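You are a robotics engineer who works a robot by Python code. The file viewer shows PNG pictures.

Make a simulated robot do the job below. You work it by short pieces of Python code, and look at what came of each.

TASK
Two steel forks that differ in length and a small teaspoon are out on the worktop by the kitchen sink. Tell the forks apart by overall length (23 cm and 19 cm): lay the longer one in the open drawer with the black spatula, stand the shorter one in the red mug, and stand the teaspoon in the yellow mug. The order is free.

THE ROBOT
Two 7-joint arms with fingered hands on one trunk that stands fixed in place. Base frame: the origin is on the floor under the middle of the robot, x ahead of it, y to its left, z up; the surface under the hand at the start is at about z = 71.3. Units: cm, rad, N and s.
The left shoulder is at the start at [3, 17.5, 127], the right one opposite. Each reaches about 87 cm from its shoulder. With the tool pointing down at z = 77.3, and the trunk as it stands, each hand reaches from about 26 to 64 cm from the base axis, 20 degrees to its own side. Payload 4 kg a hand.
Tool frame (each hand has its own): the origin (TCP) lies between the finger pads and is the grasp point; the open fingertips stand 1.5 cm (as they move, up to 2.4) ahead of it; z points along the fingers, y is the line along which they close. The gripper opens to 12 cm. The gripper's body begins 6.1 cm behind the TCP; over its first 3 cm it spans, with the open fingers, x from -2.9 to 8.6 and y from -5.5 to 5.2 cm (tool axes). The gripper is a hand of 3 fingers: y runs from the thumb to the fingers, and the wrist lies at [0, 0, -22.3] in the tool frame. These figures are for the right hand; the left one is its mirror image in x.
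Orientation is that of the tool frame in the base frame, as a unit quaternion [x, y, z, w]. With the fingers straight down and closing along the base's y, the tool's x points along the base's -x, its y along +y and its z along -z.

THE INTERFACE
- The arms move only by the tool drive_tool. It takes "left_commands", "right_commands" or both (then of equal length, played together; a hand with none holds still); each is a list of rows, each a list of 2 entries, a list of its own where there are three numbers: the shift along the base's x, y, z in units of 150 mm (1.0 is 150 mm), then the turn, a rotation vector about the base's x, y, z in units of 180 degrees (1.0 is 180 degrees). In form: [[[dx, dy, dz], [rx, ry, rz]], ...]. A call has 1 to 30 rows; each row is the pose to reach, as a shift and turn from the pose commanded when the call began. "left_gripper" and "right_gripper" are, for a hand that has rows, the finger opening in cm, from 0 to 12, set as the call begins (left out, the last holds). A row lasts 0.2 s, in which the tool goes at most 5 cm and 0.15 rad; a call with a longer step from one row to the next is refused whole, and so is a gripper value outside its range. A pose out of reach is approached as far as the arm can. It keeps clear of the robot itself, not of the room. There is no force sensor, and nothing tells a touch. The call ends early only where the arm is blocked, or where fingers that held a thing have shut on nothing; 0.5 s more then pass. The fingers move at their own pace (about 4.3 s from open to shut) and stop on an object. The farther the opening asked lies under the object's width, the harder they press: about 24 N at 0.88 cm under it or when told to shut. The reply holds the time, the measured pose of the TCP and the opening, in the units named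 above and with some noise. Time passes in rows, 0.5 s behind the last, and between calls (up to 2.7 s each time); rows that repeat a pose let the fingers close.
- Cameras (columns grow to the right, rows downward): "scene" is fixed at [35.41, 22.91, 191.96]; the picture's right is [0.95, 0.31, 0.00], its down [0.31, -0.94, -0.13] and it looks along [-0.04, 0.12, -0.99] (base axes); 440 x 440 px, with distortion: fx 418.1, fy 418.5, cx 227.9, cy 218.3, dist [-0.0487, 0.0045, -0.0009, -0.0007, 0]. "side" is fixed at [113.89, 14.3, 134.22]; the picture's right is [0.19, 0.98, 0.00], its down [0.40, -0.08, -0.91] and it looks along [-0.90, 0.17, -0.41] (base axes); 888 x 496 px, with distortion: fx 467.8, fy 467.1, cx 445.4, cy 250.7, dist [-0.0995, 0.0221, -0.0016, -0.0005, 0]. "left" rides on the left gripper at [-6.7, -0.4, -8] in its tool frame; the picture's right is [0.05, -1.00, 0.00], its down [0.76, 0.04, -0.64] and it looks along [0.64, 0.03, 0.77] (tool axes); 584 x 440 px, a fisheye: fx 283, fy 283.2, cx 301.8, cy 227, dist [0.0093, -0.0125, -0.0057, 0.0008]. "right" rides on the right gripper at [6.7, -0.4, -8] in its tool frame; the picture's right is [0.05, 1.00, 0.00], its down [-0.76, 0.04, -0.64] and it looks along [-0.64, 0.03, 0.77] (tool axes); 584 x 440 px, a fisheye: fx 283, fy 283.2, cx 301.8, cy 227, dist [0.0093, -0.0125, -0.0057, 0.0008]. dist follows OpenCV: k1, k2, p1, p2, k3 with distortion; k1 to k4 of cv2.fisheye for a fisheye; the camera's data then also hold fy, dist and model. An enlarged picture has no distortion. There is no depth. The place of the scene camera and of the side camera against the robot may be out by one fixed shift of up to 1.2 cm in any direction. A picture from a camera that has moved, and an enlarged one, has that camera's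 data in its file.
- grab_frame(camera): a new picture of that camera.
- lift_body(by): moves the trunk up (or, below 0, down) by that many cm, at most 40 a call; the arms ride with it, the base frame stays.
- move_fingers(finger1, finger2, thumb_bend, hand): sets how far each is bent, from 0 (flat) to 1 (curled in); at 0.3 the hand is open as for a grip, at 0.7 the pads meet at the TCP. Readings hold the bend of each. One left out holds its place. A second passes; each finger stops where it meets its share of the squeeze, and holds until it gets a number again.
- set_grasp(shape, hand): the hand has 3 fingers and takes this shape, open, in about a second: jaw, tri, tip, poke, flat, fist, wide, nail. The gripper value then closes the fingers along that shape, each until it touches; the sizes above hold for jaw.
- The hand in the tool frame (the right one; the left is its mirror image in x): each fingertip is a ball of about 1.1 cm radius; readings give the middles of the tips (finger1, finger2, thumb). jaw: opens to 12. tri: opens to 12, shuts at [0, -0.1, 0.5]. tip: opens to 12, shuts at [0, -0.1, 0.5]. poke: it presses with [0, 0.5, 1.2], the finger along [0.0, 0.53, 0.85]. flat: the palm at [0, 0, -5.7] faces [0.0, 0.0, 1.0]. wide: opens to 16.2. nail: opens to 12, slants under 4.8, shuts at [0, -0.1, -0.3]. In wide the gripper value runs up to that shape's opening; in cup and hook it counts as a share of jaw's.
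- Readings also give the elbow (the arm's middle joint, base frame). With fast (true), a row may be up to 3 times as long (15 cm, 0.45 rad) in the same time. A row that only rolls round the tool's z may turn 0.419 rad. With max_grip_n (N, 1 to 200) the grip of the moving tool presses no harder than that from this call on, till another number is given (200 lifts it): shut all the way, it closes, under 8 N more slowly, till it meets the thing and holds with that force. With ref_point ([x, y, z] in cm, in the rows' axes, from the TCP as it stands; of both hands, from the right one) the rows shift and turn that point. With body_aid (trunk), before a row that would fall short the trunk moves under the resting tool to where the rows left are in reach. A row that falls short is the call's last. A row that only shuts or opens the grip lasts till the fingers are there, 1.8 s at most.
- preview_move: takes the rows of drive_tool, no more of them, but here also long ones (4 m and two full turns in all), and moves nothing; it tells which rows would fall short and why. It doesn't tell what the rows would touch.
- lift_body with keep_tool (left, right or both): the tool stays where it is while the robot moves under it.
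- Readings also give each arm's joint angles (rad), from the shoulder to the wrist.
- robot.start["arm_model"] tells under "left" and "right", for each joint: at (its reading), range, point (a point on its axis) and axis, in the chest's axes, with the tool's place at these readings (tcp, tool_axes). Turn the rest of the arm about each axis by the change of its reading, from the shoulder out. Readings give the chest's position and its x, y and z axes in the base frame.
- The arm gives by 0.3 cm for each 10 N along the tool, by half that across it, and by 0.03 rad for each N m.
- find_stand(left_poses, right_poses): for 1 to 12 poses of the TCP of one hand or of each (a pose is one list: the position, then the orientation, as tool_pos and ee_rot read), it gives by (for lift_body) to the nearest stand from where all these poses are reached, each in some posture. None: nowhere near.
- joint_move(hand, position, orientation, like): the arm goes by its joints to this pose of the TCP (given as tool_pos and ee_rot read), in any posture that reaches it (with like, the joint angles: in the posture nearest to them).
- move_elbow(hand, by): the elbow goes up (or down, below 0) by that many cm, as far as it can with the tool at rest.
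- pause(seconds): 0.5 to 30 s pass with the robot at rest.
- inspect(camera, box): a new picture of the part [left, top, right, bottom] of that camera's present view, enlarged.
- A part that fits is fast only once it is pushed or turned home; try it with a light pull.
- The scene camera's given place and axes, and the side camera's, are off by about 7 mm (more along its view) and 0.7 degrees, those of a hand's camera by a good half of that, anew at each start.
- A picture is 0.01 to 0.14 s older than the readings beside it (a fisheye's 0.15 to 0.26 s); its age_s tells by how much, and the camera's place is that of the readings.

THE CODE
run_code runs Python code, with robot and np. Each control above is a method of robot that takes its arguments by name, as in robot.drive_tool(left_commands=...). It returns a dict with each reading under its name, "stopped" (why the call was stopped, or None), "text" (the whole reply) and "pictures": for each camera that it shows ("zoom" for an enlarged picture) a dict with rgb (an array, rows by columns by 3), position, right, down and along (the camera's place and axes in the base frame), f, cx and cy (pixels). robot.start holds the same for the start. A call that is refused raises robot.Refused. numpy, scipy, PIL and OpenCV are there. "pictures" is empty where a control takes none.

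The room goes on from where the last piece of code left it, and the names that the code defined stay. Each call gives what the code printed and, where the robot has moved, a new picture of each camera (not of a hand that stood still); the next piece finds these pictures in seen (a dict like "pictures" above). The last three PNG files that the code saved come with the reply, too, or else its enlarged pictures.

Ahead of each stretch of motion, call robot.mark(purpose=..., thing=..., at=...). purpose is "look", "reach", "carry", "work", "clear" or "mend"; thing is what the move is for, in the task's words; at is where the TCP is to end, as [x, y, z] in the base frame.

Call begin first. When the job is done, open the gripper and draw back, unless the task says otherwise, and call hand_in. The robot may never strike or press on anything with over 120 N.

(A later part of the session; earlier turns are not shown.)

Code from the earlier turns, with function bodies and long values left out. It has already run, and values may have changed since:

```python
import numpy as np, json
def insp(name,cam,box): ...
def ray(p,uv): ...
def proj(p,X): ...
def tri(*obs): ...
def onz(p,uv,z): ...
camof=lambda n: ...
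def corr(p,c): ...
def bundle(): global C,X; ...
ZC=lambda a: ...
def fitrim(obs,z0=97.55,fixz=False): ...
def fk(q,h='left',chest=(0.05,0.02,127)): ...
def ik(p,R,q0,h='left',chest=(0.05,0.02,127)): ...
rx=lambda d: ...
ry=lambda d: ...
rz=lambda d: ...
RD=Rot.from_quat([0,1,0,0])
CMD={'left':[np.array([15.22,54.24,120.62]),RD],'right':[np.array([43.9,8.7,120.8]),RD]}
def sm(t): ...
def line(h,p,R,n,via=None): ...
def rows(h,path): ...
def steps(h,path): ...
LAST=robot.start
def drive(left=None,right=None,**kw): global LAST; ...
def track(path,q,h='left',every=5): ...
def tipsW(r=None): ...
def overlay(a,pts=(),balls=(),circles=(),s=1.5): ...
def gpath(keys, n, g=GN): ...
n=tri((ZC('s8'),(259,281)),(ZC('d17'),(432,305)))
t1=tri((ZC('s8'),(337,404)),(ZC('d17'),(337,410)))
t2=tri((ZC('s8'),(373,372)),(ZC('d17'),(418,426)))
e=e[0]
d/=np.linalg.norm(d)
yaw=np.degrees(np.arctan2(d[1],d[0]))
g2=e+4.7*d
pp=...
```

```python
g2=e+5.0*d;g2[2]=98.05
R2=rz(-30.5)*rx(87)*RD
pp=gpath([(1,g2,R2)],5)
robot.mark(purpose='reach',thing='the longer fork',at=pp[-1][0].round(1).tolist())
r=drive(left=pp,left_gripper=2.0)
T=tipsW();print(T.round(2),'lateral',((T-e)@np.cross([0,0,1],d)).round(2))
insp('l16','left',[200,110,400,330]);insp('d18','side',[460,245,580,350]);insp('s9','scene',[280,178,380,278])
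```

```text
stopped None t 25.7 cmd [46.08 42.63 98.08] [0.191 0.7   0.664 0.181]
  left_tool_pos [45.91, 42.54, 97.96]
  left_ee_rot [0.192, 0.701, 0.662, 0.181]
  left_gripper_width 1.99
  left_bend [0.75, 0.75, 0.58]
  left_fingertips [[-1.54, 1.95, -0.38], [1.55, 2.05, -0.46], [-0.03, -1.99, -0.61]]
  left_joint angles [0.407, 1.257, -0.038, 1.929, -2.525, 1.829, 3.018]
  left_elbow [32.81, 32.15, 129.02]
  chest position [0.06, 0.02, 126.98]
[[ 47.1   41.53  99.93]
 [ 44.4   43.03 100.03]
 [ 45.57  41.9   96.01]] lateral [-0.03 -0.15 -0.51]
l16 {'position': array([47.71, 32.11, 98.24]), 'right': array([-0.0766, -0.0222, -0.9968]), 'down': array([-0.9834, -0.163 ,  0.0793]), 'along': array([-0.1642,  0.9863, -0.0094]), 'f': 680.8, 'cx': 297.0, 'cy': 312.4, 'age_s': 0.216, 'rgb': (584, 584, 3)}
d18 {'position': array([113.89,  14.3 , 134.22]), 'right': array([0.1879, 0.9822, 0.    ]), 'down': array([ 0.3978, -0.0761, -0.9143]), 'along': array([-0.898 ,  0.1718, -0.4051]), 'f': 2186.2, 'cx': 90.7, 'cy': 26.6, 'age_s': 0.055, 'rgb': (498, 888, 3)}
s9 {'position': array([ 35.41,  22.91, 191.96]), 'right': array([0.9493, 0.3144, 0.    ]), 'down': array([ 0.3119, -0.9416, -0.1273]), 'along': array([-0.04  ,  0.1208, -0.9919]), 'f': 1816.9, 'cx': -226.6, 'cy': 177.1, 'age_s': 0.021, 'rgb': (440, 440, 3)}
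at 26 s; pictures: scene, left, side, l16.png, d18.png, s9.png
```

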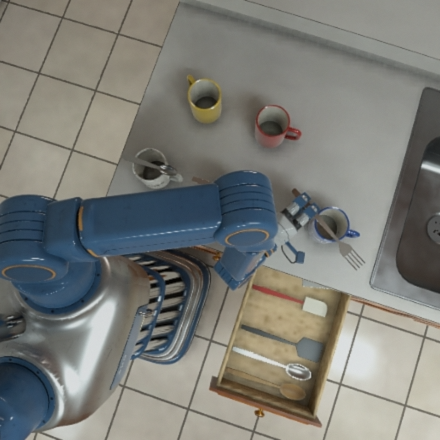

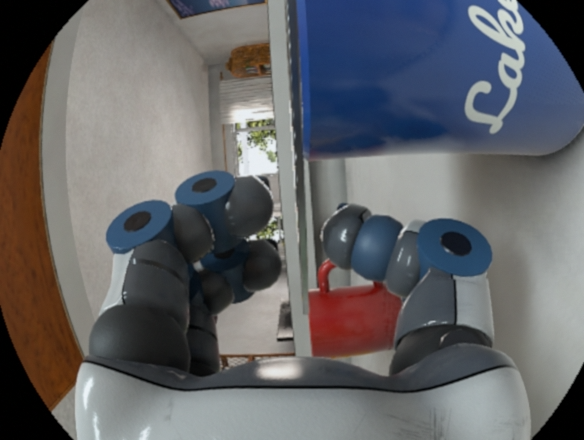

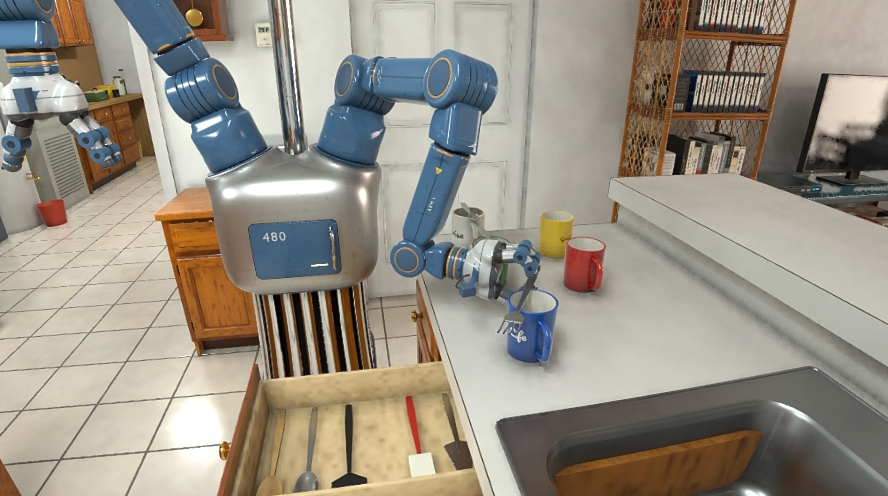

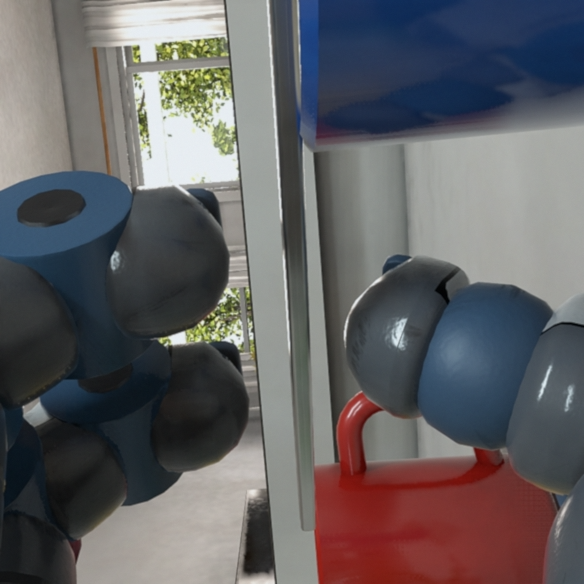

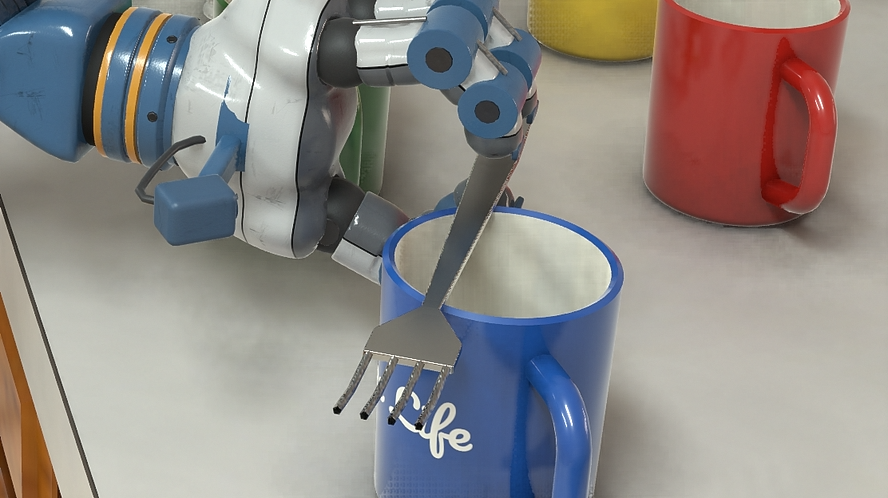

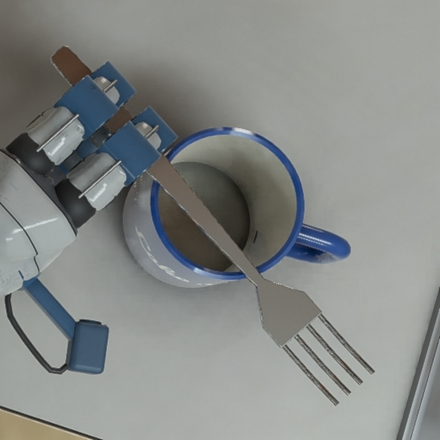

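```python
insp('s10','scene',[285,183,330,228]);insp('d19','side',[505,255,555,295])
nn=np.cross([0,0,1],d)
pl=[e+d*s+[0,0,-0.02*s] for s in np.arange(0,9,0.5)]
overlay('s10',pl,tipsW(),[],s=1.8);overlay('d19',pl,tipsW(),[],s=1.2);overlay('l16',pl,tipsW(),[],s=1.3)
```

```text
s10 {'position': array([ 35.41,  22.91, 191.96]), 'right': array([0.9493, 0.3144, 0.    ]), 'down': array([ 0.3119, -0.9416, -0.1273]), 'along': array([-0.04  ,  0.1208, -0.9919]), 'f': 4063.2, 'cx': -555.7, 'cy': 344.2, 'age_s': 0.021, 'rgb': (440, 440, 3)}
d19 {'position': array([113.89,  14.3 , 134.22]), 'right': array([0.1879, 0.9822, 0.    ]), 'down': array([ 0.3978, -0.0761, -0.9143]), 'along': array([-0.898 ,  0.1718, -0.4051]), 'f': 5767.2, 'cx': -604.4, 'cy': -52.9, 'age_s': 0.055, 'rgb': (498, 888, 3)}
at 26 s; pictures: s10_o.png, d19_o.png, l16_o.png
```

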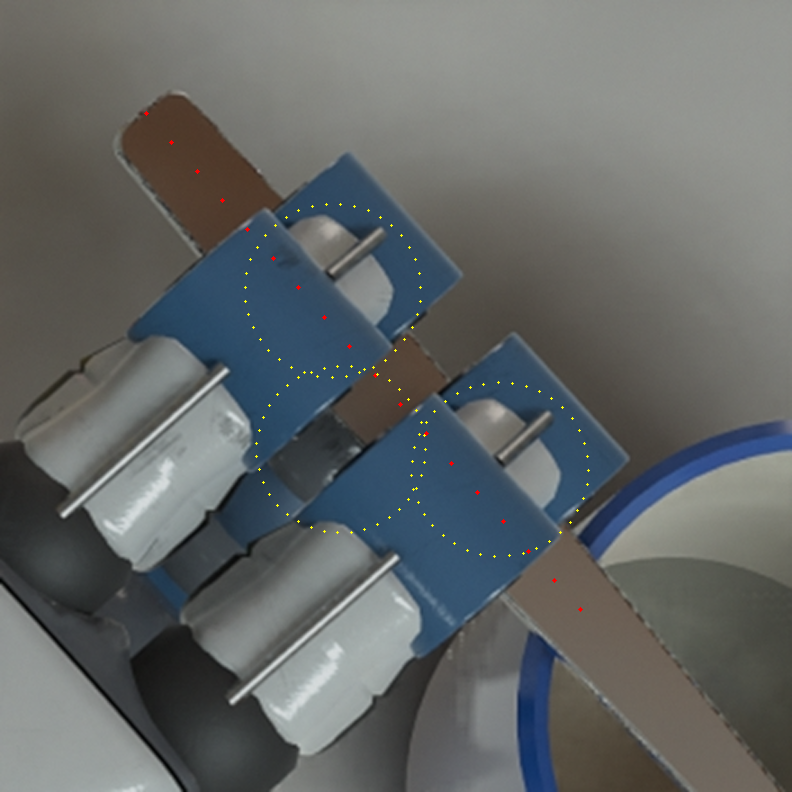

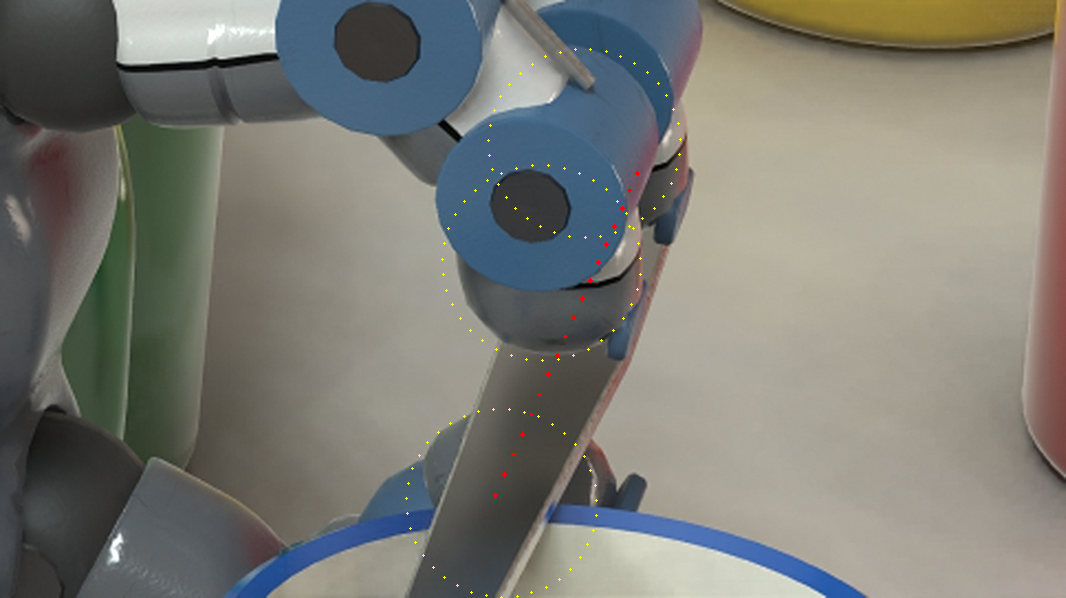

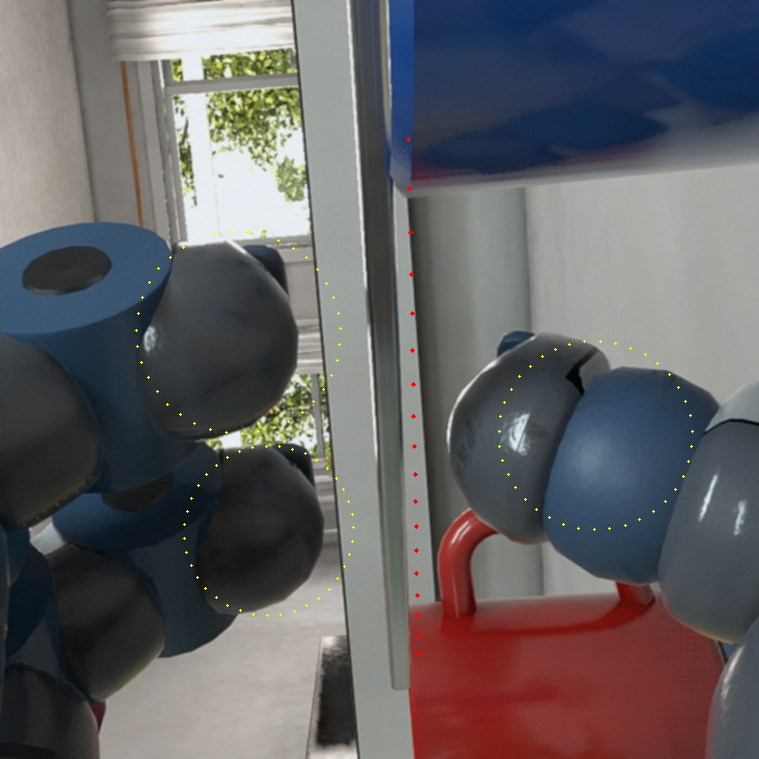

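```python
r=drive(left=[tuple(CMD['left'])],left_gripper=0,max_grip_n=15)
insp('l17','left',[200,110,400,330]);insp('d20','side',[460,245,580,350]);insp('d21','side',[505,255,555,295])
```

```text
stopped None t 27.4 cmd [46.08 42.63 98.08] [0.191 0.7   0.664 0.181]
  left_tool_pos [45.92, 42.56, 97.99]
  left_ee_rot [0.19, 0.701, 0.663, 0.181]
  left_gripper_width 0.14
  left_bend [0.78, 0.79, 0.65]
  left_fingertips [[-1.49, 0.9, -0.13], [1.47, 0.88, -0.18], [0.01, -1.14, -0.69]]
  left_joint angles [0.405, 1.255, -0.038, 1.929, -2.524, 1.829, 3.018]
  left_elbow [33.12, 31.86, 129.12]
  chest position [0.07, 0.02, 126.98]
l17 {'position': array([47.73, 32.13, 98.27]), 'right': array([-0.0765, -0.0213, -0.9969]), 'down': array([-0.9832, -0.1641,  0.0791]), 'along': array([-0.1653,  0.9862, -0.0084]), 'f': 680.8, 'cx': 297.0, 'cy': 312.4, 'age_s': 0.221, 'rgb': (584, 584, 3)}
d20 {'position': array([113.89,  14.3 , 134.22]), 'right': array([0.1879, 0.9822, 0.    ]), 'down': array([ 0.3978, -0.0761, -0.9143]), 'along': array([-0.898 ,  0.1718, -0.4051]), 'f': 2186.2, 'cx': 90.7, 'cy': 26.6, 'age_s': 0.026, 'rgb': (498, 888, 3)}
d21 {'position': array([113.89,  14.3 , 134.22]), 'right': array([0.1879, 0.9822, 0.    ]), 'down': array([ 0.3978, -0.0761, -0.9143]), 'along': array([-0.898 ,  0.1718, -0.4051]), 'f': 5767.2, 'cx': -604.4, 'cy': -52.9, 'age_s': 0.026, 'rgb': (498, 888, 3)}
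at 27 s; pictures: scene, left, side, l17.png, d20.png, d21.png
```

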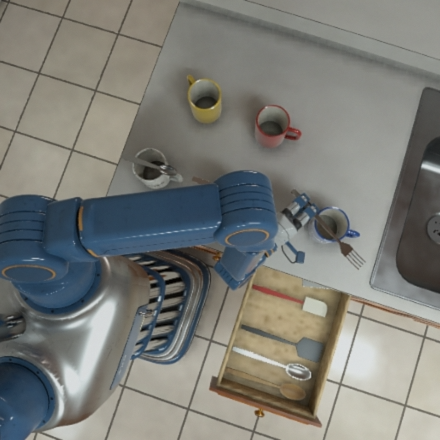

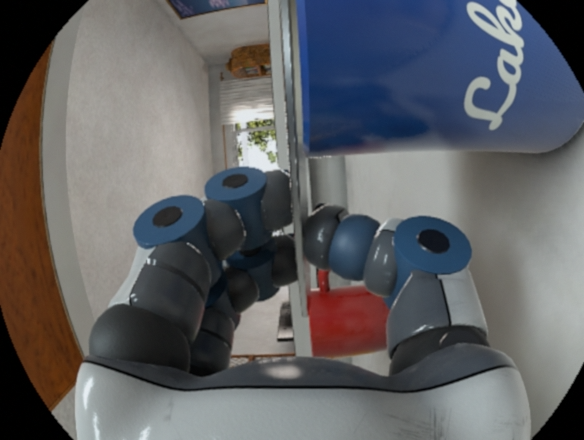

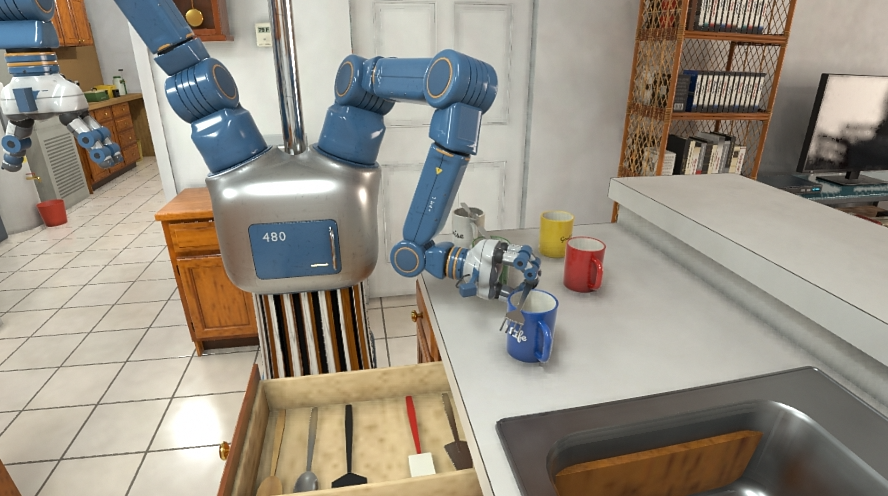

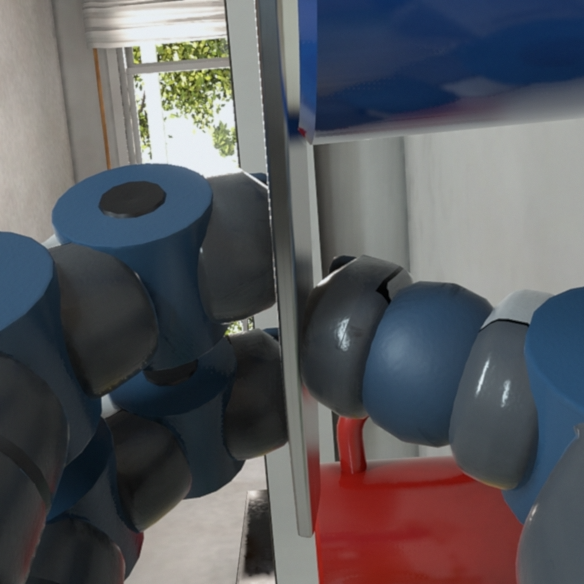

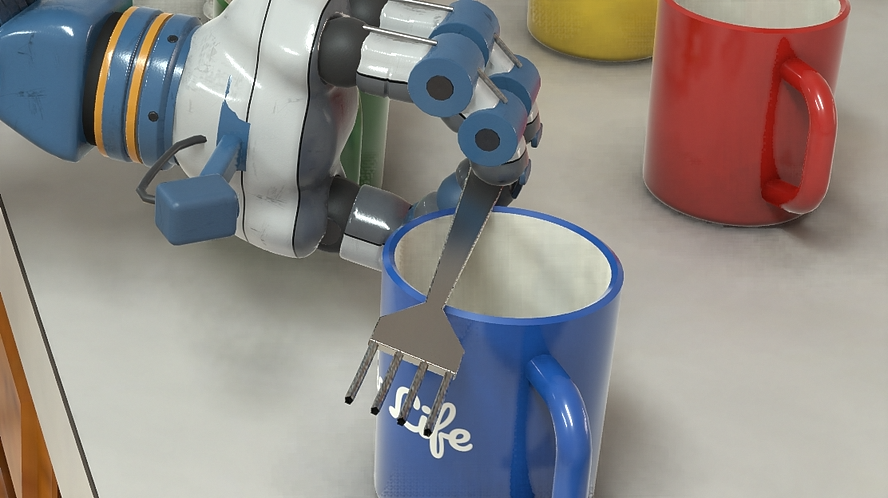

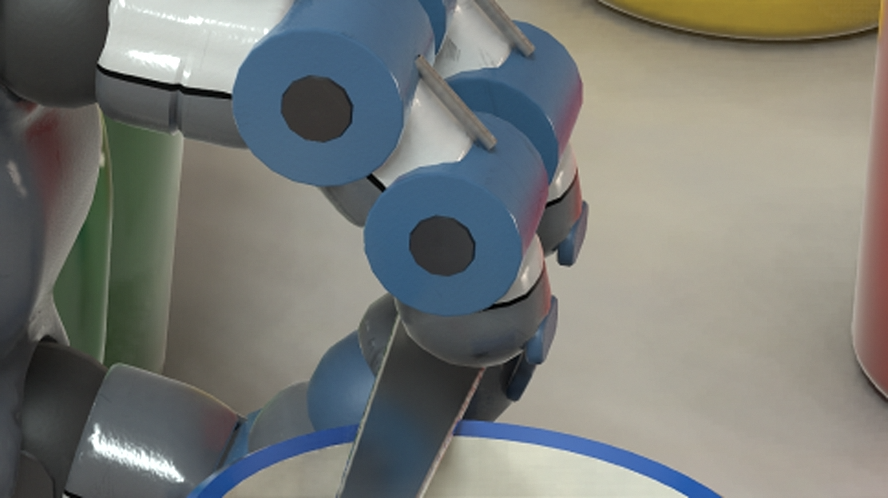

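```python
robot.mark(purpose='carry',thing='the longer fork',at=[46.7,15.2,73.3])
r=drive(left=gpath([(1,g2+[0,0,3],R2)],4))
insp('l18','left',[200,110,400,330]);insp('d22','side',[460,230,580,335]);insp('s11','scene',[280,178,380,278])
```

```text
stopped None t 28.9 cmd [ 46.08  42.63 101.08] [0.191 0.7   0.664 0.181]
  left_tool_pos [45.92, 42.52, 100.95]
  left_ee_rot [0.192, 0.701, 0.663, 0.18]
  left_gripper_width 0.14
  left_bend [0.79, 0.78, 0.65]
  left_fingertips [[-1.45, 0.86, -0.21], [1.49, 0.99, -0.13], [0.01, -1.14, -0.69]]
  left_joint angles [0.389, 1.171, -0.03, 2.005, -2.51, 1.827, 3.004]
  left_elbow [32.77, 32.37, 131.85]
  chest position [0.08, 0.03, 126.98]
l18 {'position': array([ 47.62,  32.21, 101.07]), 'right': array([-0.0766, -0.021 , -0.9968]), 'down': array([-0.9832, -0.1645,  0.0791]), 'along': array([-0.1657,  0.9861, -0.0081]), 'f': 680.8, 'cx': 297.0, 'cy': 312.4, 'age_s': 0.209, 'rgb': (584, 584, 3)}
d22 {'position': array([113.89,  14.3 , 134.22]), 'right': array([0.1879, 0.9822, 0.    ]), 'down': array([ 0.3978, -0.0761, -0.9143]), 'along': array([-0.898 ,  0.1718, -0.4051]), 'f': 2189.9, 'cx': 90.5, 'cy': 97.6, 'age_s': 0.047, 'rgb': (498, 888, 3)}
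s11 {'position': array([ 35.41,  22.91, 191.96]), 'right': array([0.9493, 0.3144, 0.    ]), 'down': array([ 0.3119, -0.9416, -0.1273]), 'along': array([-0.04  ,  0.1208, -0.9919]), 'f': 1816.9, 'cx': -226.6, 'cy': 177.1, 'age_s': 0.047, 'rgb': (440, 440, 3)}
at 29 s; pictures: scene, left, side, l18.png, d22.png, s11.png
```

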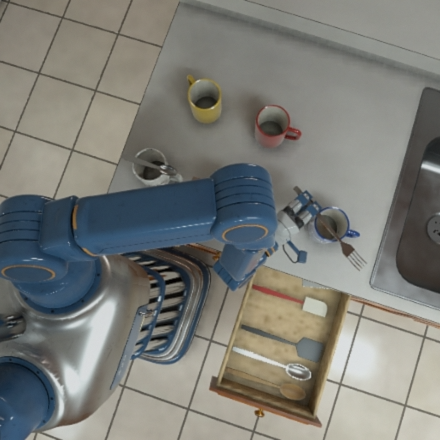

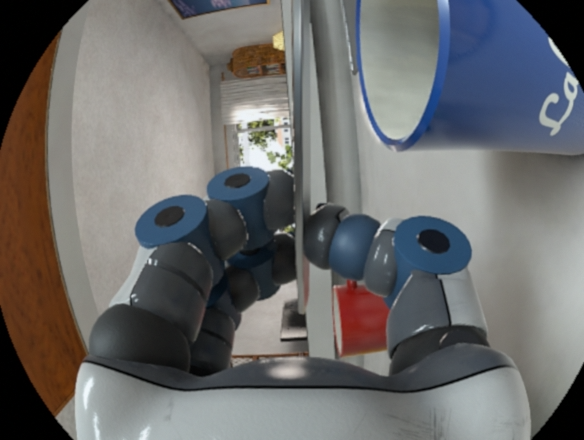

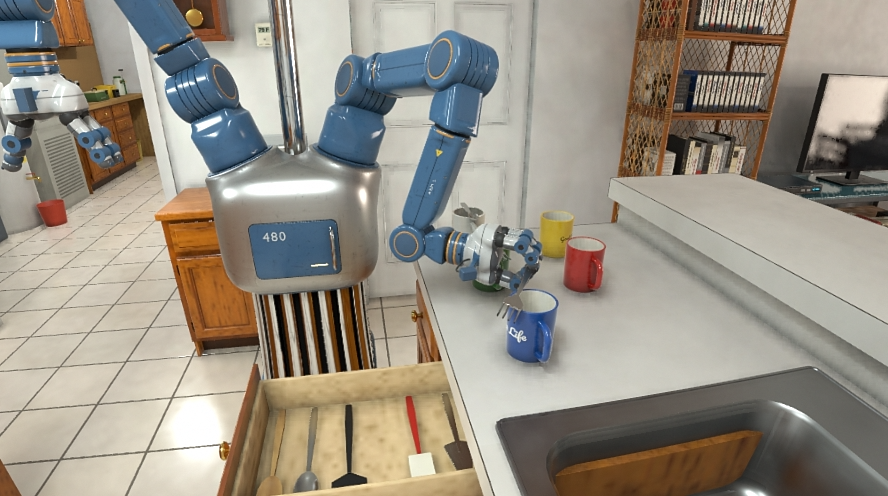

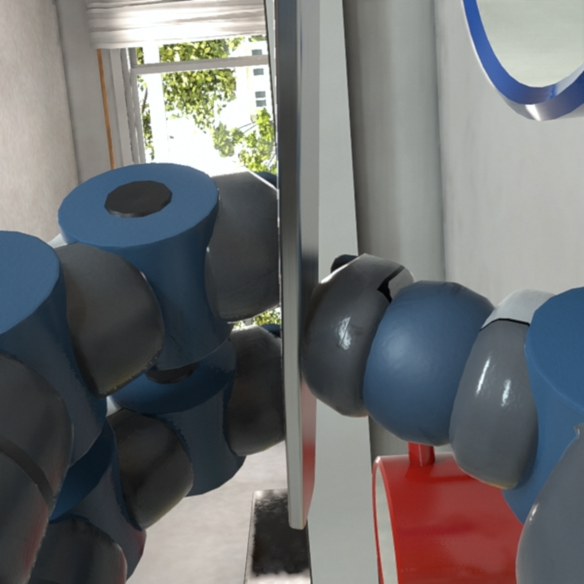

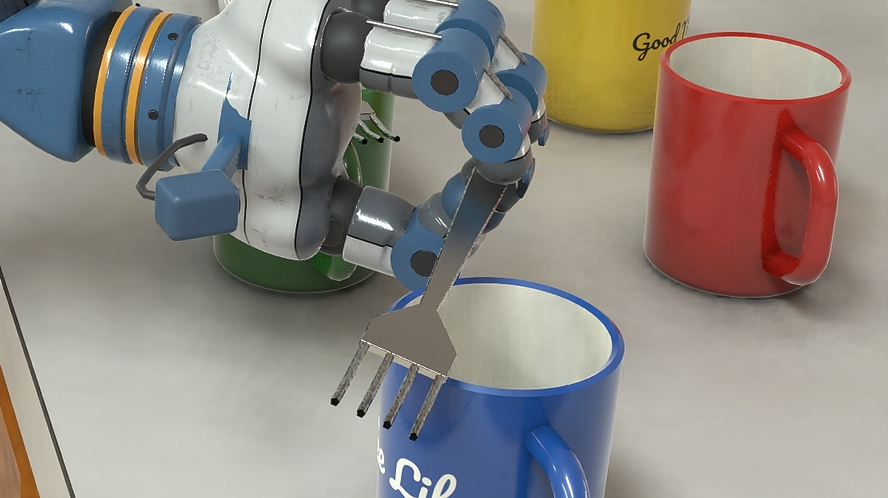

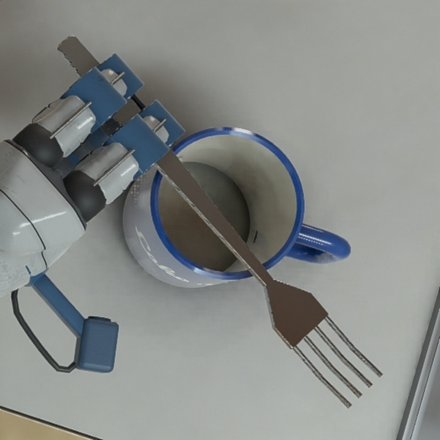

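```python
n=tri((ZC('s11'),(269,283)),(ZC('d22'),(428,306)))
t1=tri((ZC('s11'),(349,407)),(ZC('d22'),(334,402)));t2=tri((ZC('s11'),(381,375)),(ZC('d22'),(414,436)))
e=onz(ZC('s11'),(66,41),101.25)
print(e,n,t1,t2)
tl=lambda P:CMD['left'][1].inv().apply(np.array(P)-CMD['left'][0])
FK=np.array([tl(e),tl(n[0]),tl(t1[0]),tl(t2[0])]);print(FK.round(2))
R3=rx(50)*RD
pp=gpath([(0.3,[45.8,32,102],rz(-18)*rx(80)*RD),(0.6,[46.3,18,95],rz(-4)*rx(65)*RD),(1,[46.7,15.2,81],R3)],16);print(steps('left',pp))
q=track(pp,np.array(LAST['left_joint angles']),every=3)
for p,R in pp[::2]:print((p+R.apply(FK[[0,2]])).round(1).tolist())
print(robot.preview_move(left_commands=rows('left',pp))['text'])
```

```text
[ 41.61  44.82 101.25] (array([ 55.01,  36.42, 100.48]), [0.03, 0.03]) (array([ 60.44,  31.7 , 100.73]), [0.01, 0.01]) (array([ 61.69,  33.78, 100.1 ]), [0.0, 0.0])
[[  4.96   0.15  -0.38]
 [-10.85  -0.64  -0.78]
 [-17.92  -0.46  -2.1 ]
 [-17.94  -0.96   0.35]]
(np.float64(3.89), 0.084)
2 [ 46.   37.3 101.7] [ 0.33  1.19  0.12  1.99 -2.29  1.88  2.95] 0.0 elbow [ 34.  30. 132.] wrist [ 37.  17. 104.]
5 [ 46.   28.7 101.3] [ 0.24  1.28  0.33  1.86 -1.99  1.96  2.92] 0.0 elbow [ 35.  26. 131.] wrist [ 41.   8. 106.]
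8 [46.3 19.2 96. ] [ 0.15  1.49  0.48  1.56 -1.82  1.96  2.91] 0.0 elbow [ 36.  20. 125.] wrist [ 45.  -1. 105.]
11 [46.5 16.7 88.8] [ 0.16  1.64  0.51  1.38 -1.83  1.83  2.9 ] 0.0 elbow [ 36.  19. 121.] wrist [ 46.  -2. 101.]
14 [46.7 15.6 81.5] [ 0.18  1.78  0.51  1.19 -1.87  1.67  2.86] 0.0 elbow [ 35.  18. 116.] wrist [47. -2. 96.]
15 [46.7 15.5 80.8] [ 0.19  1.79  0.51  1.17 -1.88  1.65  2.85] 0.0 elbow [ 35.  18. 116.] wrist [47. -2. 95.]
[[41.6, 44.0, 101.4], [60.6, 31.2, 100.9]]
[[41.3, 39.0, 101.9], [61.5, 28.1, 101.5]]
[[41.1, 33.0, 102.2], [62.4, 24.4, 101.9]]
[[41.1, 25.7, 100.1], [63.3, 19.6, 100.0]]
[[41.3, 19.3, 96.3], [63.9, 15.5, 96.4]]
[[41.5, 17.3, 92.0], [64.2, 14.5, 92.3]]
[[41.6, 16.1, 86.2], [64.5, 13.9, 86.7]]
[[41.7, 15.4, 81.9], [64.6, 13.6, 82.5]]
every row is in reach
left fingertips at the last pose, as now bent (base frame): [[48.2, 15.9, 81.5], [45.2, 16.0, 81.5], [46.7, 14.3, 80.3]]
at 29 s; pictures: scene, side
```

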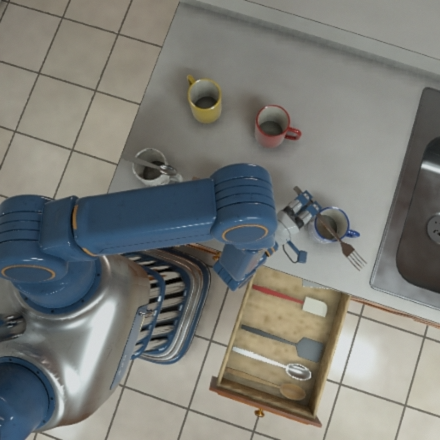

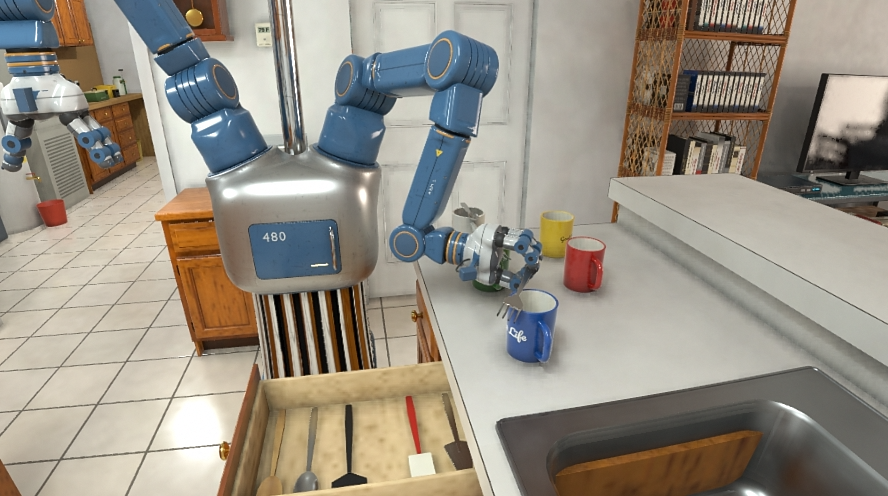

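```python
R3=rz(2.5)*ry(1.5)*rx(48)*RD
pp=gpath([(0.3,[45.7,32,102],rz(-18)*rx(79)*RD),(0.6,[46.3,18,95],rz(-3)*rx(63)*RD),(1,[46.7,15.2,81],R3)],16);print(steps('left',pp))
r=drive(left=pp)
insp('l19','left',[180,90,420,370]);insp('d23','side',[290,340,470,470]);insp('s12','scene',[225,255,355,385]);insp('r5','right',[390,65,550,215])
```

```text
(np.float64(3.89), 0.09)
stopped None t 32.5 cmd [46.68 15.51 80.79] [-0.015  0.913  0.406 -0.021]
  left_tool_pos [46.83, 15.66, 80.64]
  left_ee_rot [-0.015, 0.914, 0.405, -0.021]
  left_gripper_width 0.1
  left_bend [0.79, 0.79, 0.65]
  left_fingertips [[-1.53, 0.83, -0.13], [1.41, 0.92, -0.24], [0.01, -1.14, -0.69]]
  left_joint angles [0.047, 1.721, 0.29, 1.141, -1.578, 1.466, 2.847]
  left_elbow [35.32, 15.0, 119.05]
  chest position [0.09, 0.01, 127.03]
l19 {'position': array([53.83,  9.73, 85.61]), 'right': array([-0.0439, -0.6715, -0.7397]), 'down': array([-0.7308, -0.4833,  0.4821]), 'along': array([-0.6811,  0.5618, -0.4695]), 'f': 504.3, 'cx': 296.2, 'cy': 284.3, 'age_s': 0.219, 'rgb': (584, 584, 3)}
d23 {'position': array([113.89,  14.3 , 134.22]), 'right': array([0.1879, 0.9822, 0.    ]), 'down': array([ 0.3978, -0.0761, -0.9143]), 'along': array([-0.898 ,  0.1718, -0.4051]), 'f': 1692.1, 'cx': 689.0, 'cy': -325.1, 'age_s': 0.024, 'rgb': (498, 888, 3)}
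s12 {'position': array([ 35.41,  22.91, 191.96]), 'right': array([0.9493, 0.3144, 0.    ]), 'down': array([ 0.3119, -0.9416, -0.1273]), 'along': array([-0.04  ,  0.1208, -0.9919]), 'f': 1392.1, 'cx': 10.2, 'cy': -122.4, 'age_s': 0.024, 'rgb': (440, 440, 3)}
r5 {'position': array([ 31.34, -30.25, 128.6 ]), 'right': array([-5.370e-02,  9.986e-01,  7.000e-04]), 'down': array([0.7643, 0.0407, 0.6436]), 'along': array([ 0.6426,  0.0352, -0.7653]), 'f': 498.1, 'cx': -160.7, 'cy': 545.5, 'age_s': 0.21, 'rgb': (584, 584, 3)}
at 32 s; pictures: scene, left, side, d23.png, s12.png, r5.png
```

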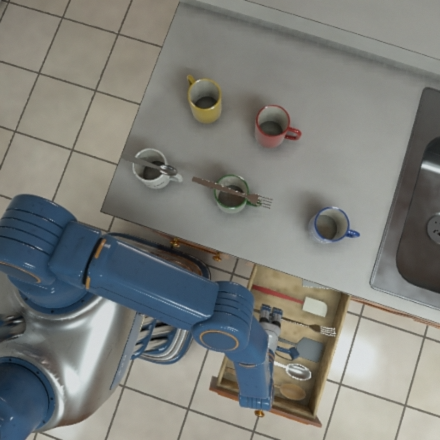

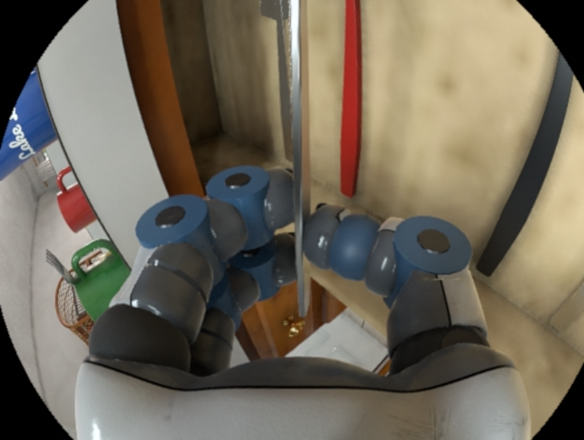

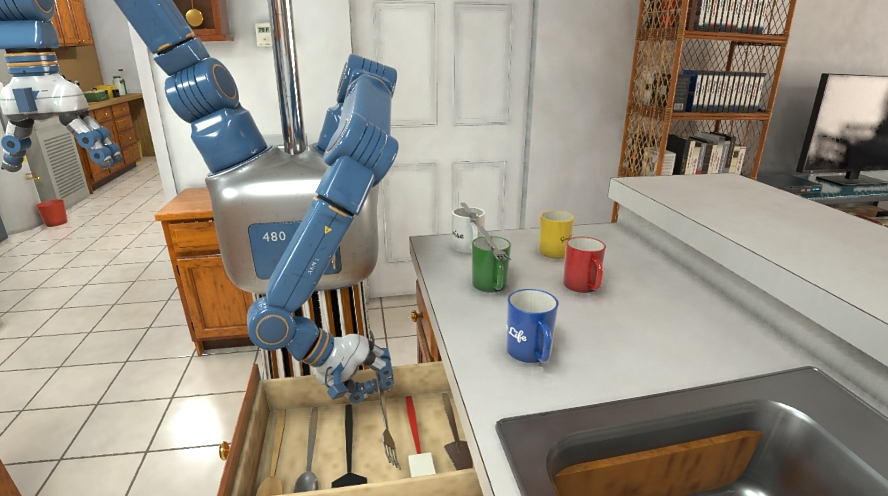

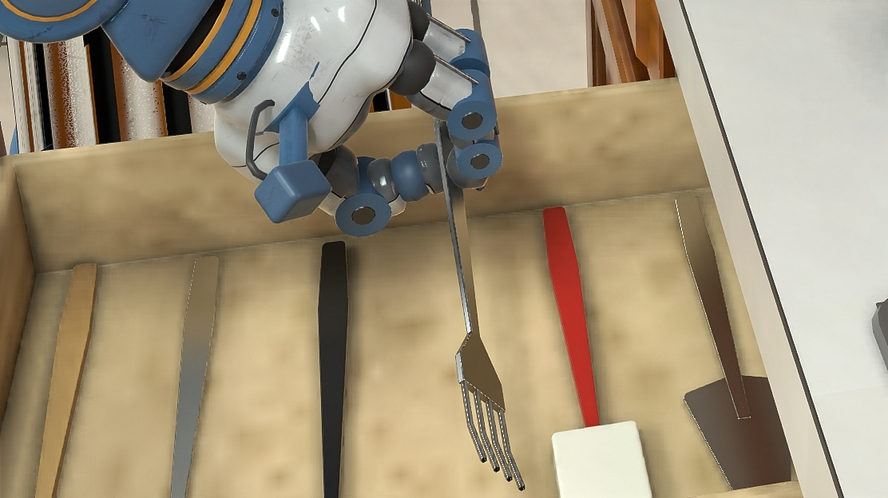

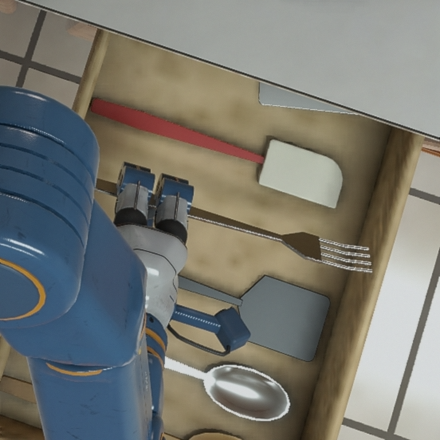

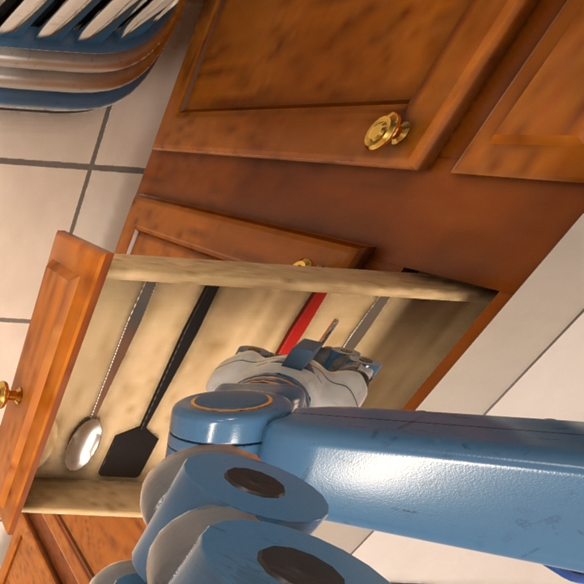

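```python
t1=tri((ZC('s12'),(372,271)),(ZC('d23'),(483,460)));t2=tri((ZC('s12'),(369,248)),(ZC('d23'),(522,488)))
n=tri((ZC('s12'),(282,237)),(ZC('d23'),(473,333)));e=tri((ZC('r5'),(336,319)),(ZC('d23'),(440,122)))
print(e,n,t1,t2);print((CMD['left'][0]+CMD['left'][1].apply(FK)).round(2))
print('floor',tri((ZC('d23'),(334,242)),(corr(seen['left'],C['left']),(484,273)),(ZC('r1'),(274,202))),tri((ZC('d23'),(553,209)),(corr(seen['left'],C['left']),(348,194)),(ZC('s12'),(91,104))))
print('walls',onz(ZC('s12'),(107,33),78.2),onz(ZC('s12'),(408,130),78.2),onz(ZC('s12'),(389,128),71.15))
R4=rz(2.0)*ry(3.5)*rx(24)*RD
pp=gpath([(1,[46.7,15.3,73.4],R4)],7);print(steps('left',pp))
p,R=pp[-1];print((p+R.apply(FK)).round(2))
kn=tl(tri((ZC('d23'),(363,215)),(corr(seen['left'],C['left']),(432,240)))[0]);print('knuckle hub',kn)
print('knuckle',p+R.apply([0,kn[1],kn[2]]),'nail',p+R.apply([0,-0.8,0.7]),'palm',p+R.apply([0,-5.5,-6.1]),'block',p+R.apply([5,0,-8]))
print(robot.preview_move(left_commands=rows('left',pp))['text'])
```

```text
(array([42.55, 15.44, 79.93]), [0.67, 0.67]) (array([57.77, 15.7 , 79.99]), [0.09, 0.09]) (array([65.  , 15.54, 80.64]), [0.03, 0.03]) (array([64.82, 17.01, 78.62]), [0.05, 0.05])
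[[41.74 15.11 81.29]
 [57.56 14.97 80.55]
 [64.69 14.42 81.38]
 [64.59 15.91 79.37]]
floor (array([41.34,  9.04, 71.68]), [0.18, 0.23, 0.11]) (array([40.92, 20.72, 71.62]), [0.17, 0.17, 0.08])
walls [39.99 26.63 78.2 ] [65.26 26.88 78.2 ] [65.59 26.76 71.15]
(np.float64(1.64), 0.09)
[[41.75 15.3  73.8 ]
 [57.55 14.97 72.87]
 [64.7  14.85 73.72]
 [64.55 15.38 71.27]]
knuckle hub [-1.61432855 -3.9464468  -2.36863596]
knuckle [46.86730282 10.93067736 73.64056756] nail [46.63047329 15.04746883 72.11984609] palm [47.13922141  8.00145882 76.41227177] block [42.24559055 12.08486146 80.68289233]
every row is in reach
left fingertips at the last pose, as now bent (base frame): [[48.2, 16.2, 73.4], [45.2, 16.2, 73.7], [46.7, 14.2, 73.2]]
at 32 s; pictures: scene, side
```

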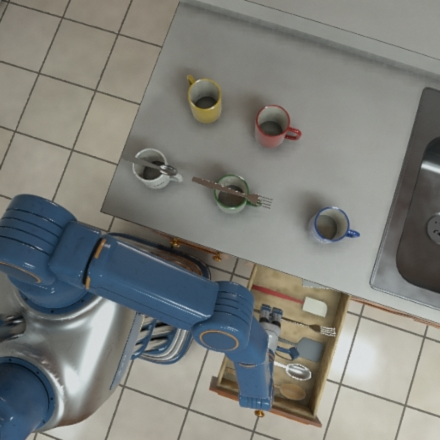

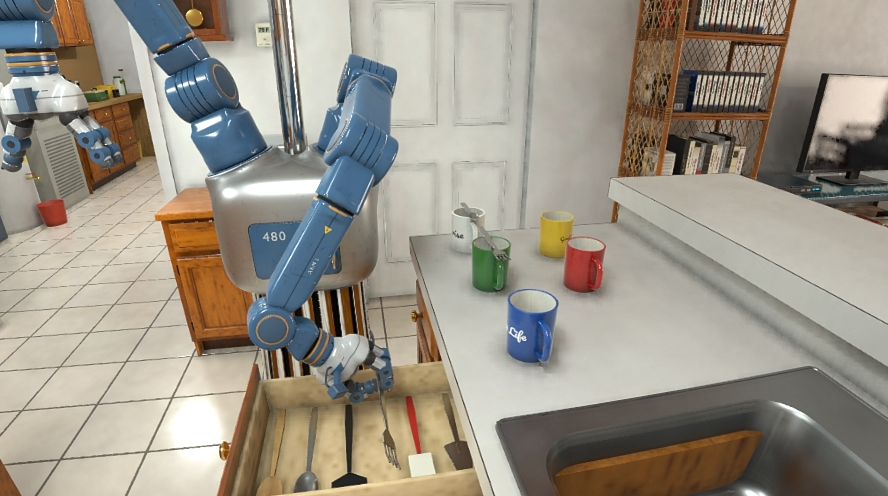

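```python
FK2=np.array([FK[0],tl(n[0]),tl(t1[0]),tl(t2[0])]);print(FK2.round(2))
R4=rz(-1.5)*ry(1.0)*rx(24)*RD
pp=gpath([(0.3,[46.25,15.3,79.3],rz(1)*ry(1)*rx(43)*RD),(1,[46.2,15.4,73.3],R4)],7);print(steps('left',pp))
p,R=pp[-1];print((p+R.apply(FK2)).round(2))
robot.mark(purpose='carry',thing='the longer fork',at=p.round(1).tolist())
r=drive(left=pp)
insp('d24','side',[290,366,470,496]);insp('s13','scene',[225,255,355,385])
```

```text
[[  4.96   0.15  -0.38]
 [-11.1   -0.57   0.12]
 [-18.3   -0.27  -0.79]
 [-18.24  -0.78   1.66]]
(np.float64(1.61), 0.089)
[[41.25 15.71 73.48]
 [57.28 14.83 72.44]
 [64.49 14.55 73.28]
 [64.4  15.08 70.83]]
stopped None t 34.6 cmd [46.2  15.6  72.98] [ 0.015  0.978  0.208 -0.006]
  left_tool_pos [46.27, 15.64, 72.94]
  left_ee_rot [0.015, 0.978, 0.209, -0.005]
  left_gripper_width 0.17
  left_bend [0.79, 0.79, 0.65]
  left_fingertips [[-1.54, 0.84, -0.19], [1.41, 0.92, -0.24], [0.0, -1.22, -0.61]]
  left_joint angles [0.269, 1.689, 0.326, 1.264, -1.709, 1.047, 2.794]
  left_elbow [34.81, 22.25, 117.54]
  chest position [0.06, -0.0, 127.02]
d24 {'position': array([113.89,  14.3 , 134.22]), 'right': array([0.1879, 0.9822, 0.    ]), 'down': array([ 0.3978, -0.0761, -0.9143]), 'along': array([-0.898 ,  0.1718, -0.4051]), 'f': 1669.4, 'cx': 687.0, 'cy': -415.3, 'age_s': 0.03, 'rgb': (498, 888, 3)}
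s13 {'position': array([ 35.41,  22.91, 191.96]), 'right': array([0.9493, 0.3144, 0.    ]), 'down': array([ 0.3119, -0.9416, -0.1273]), 'along': array([-0.04  ,  0.1208, -0.9919]), 'f': 1392.1, 'cx': 10.2, 'cy': -122.4, 'age_s': 0.03, 'rgb': (440, 440, 3)}
at 35 s; pictures: scene, left, side, d24.png, s13.png
```

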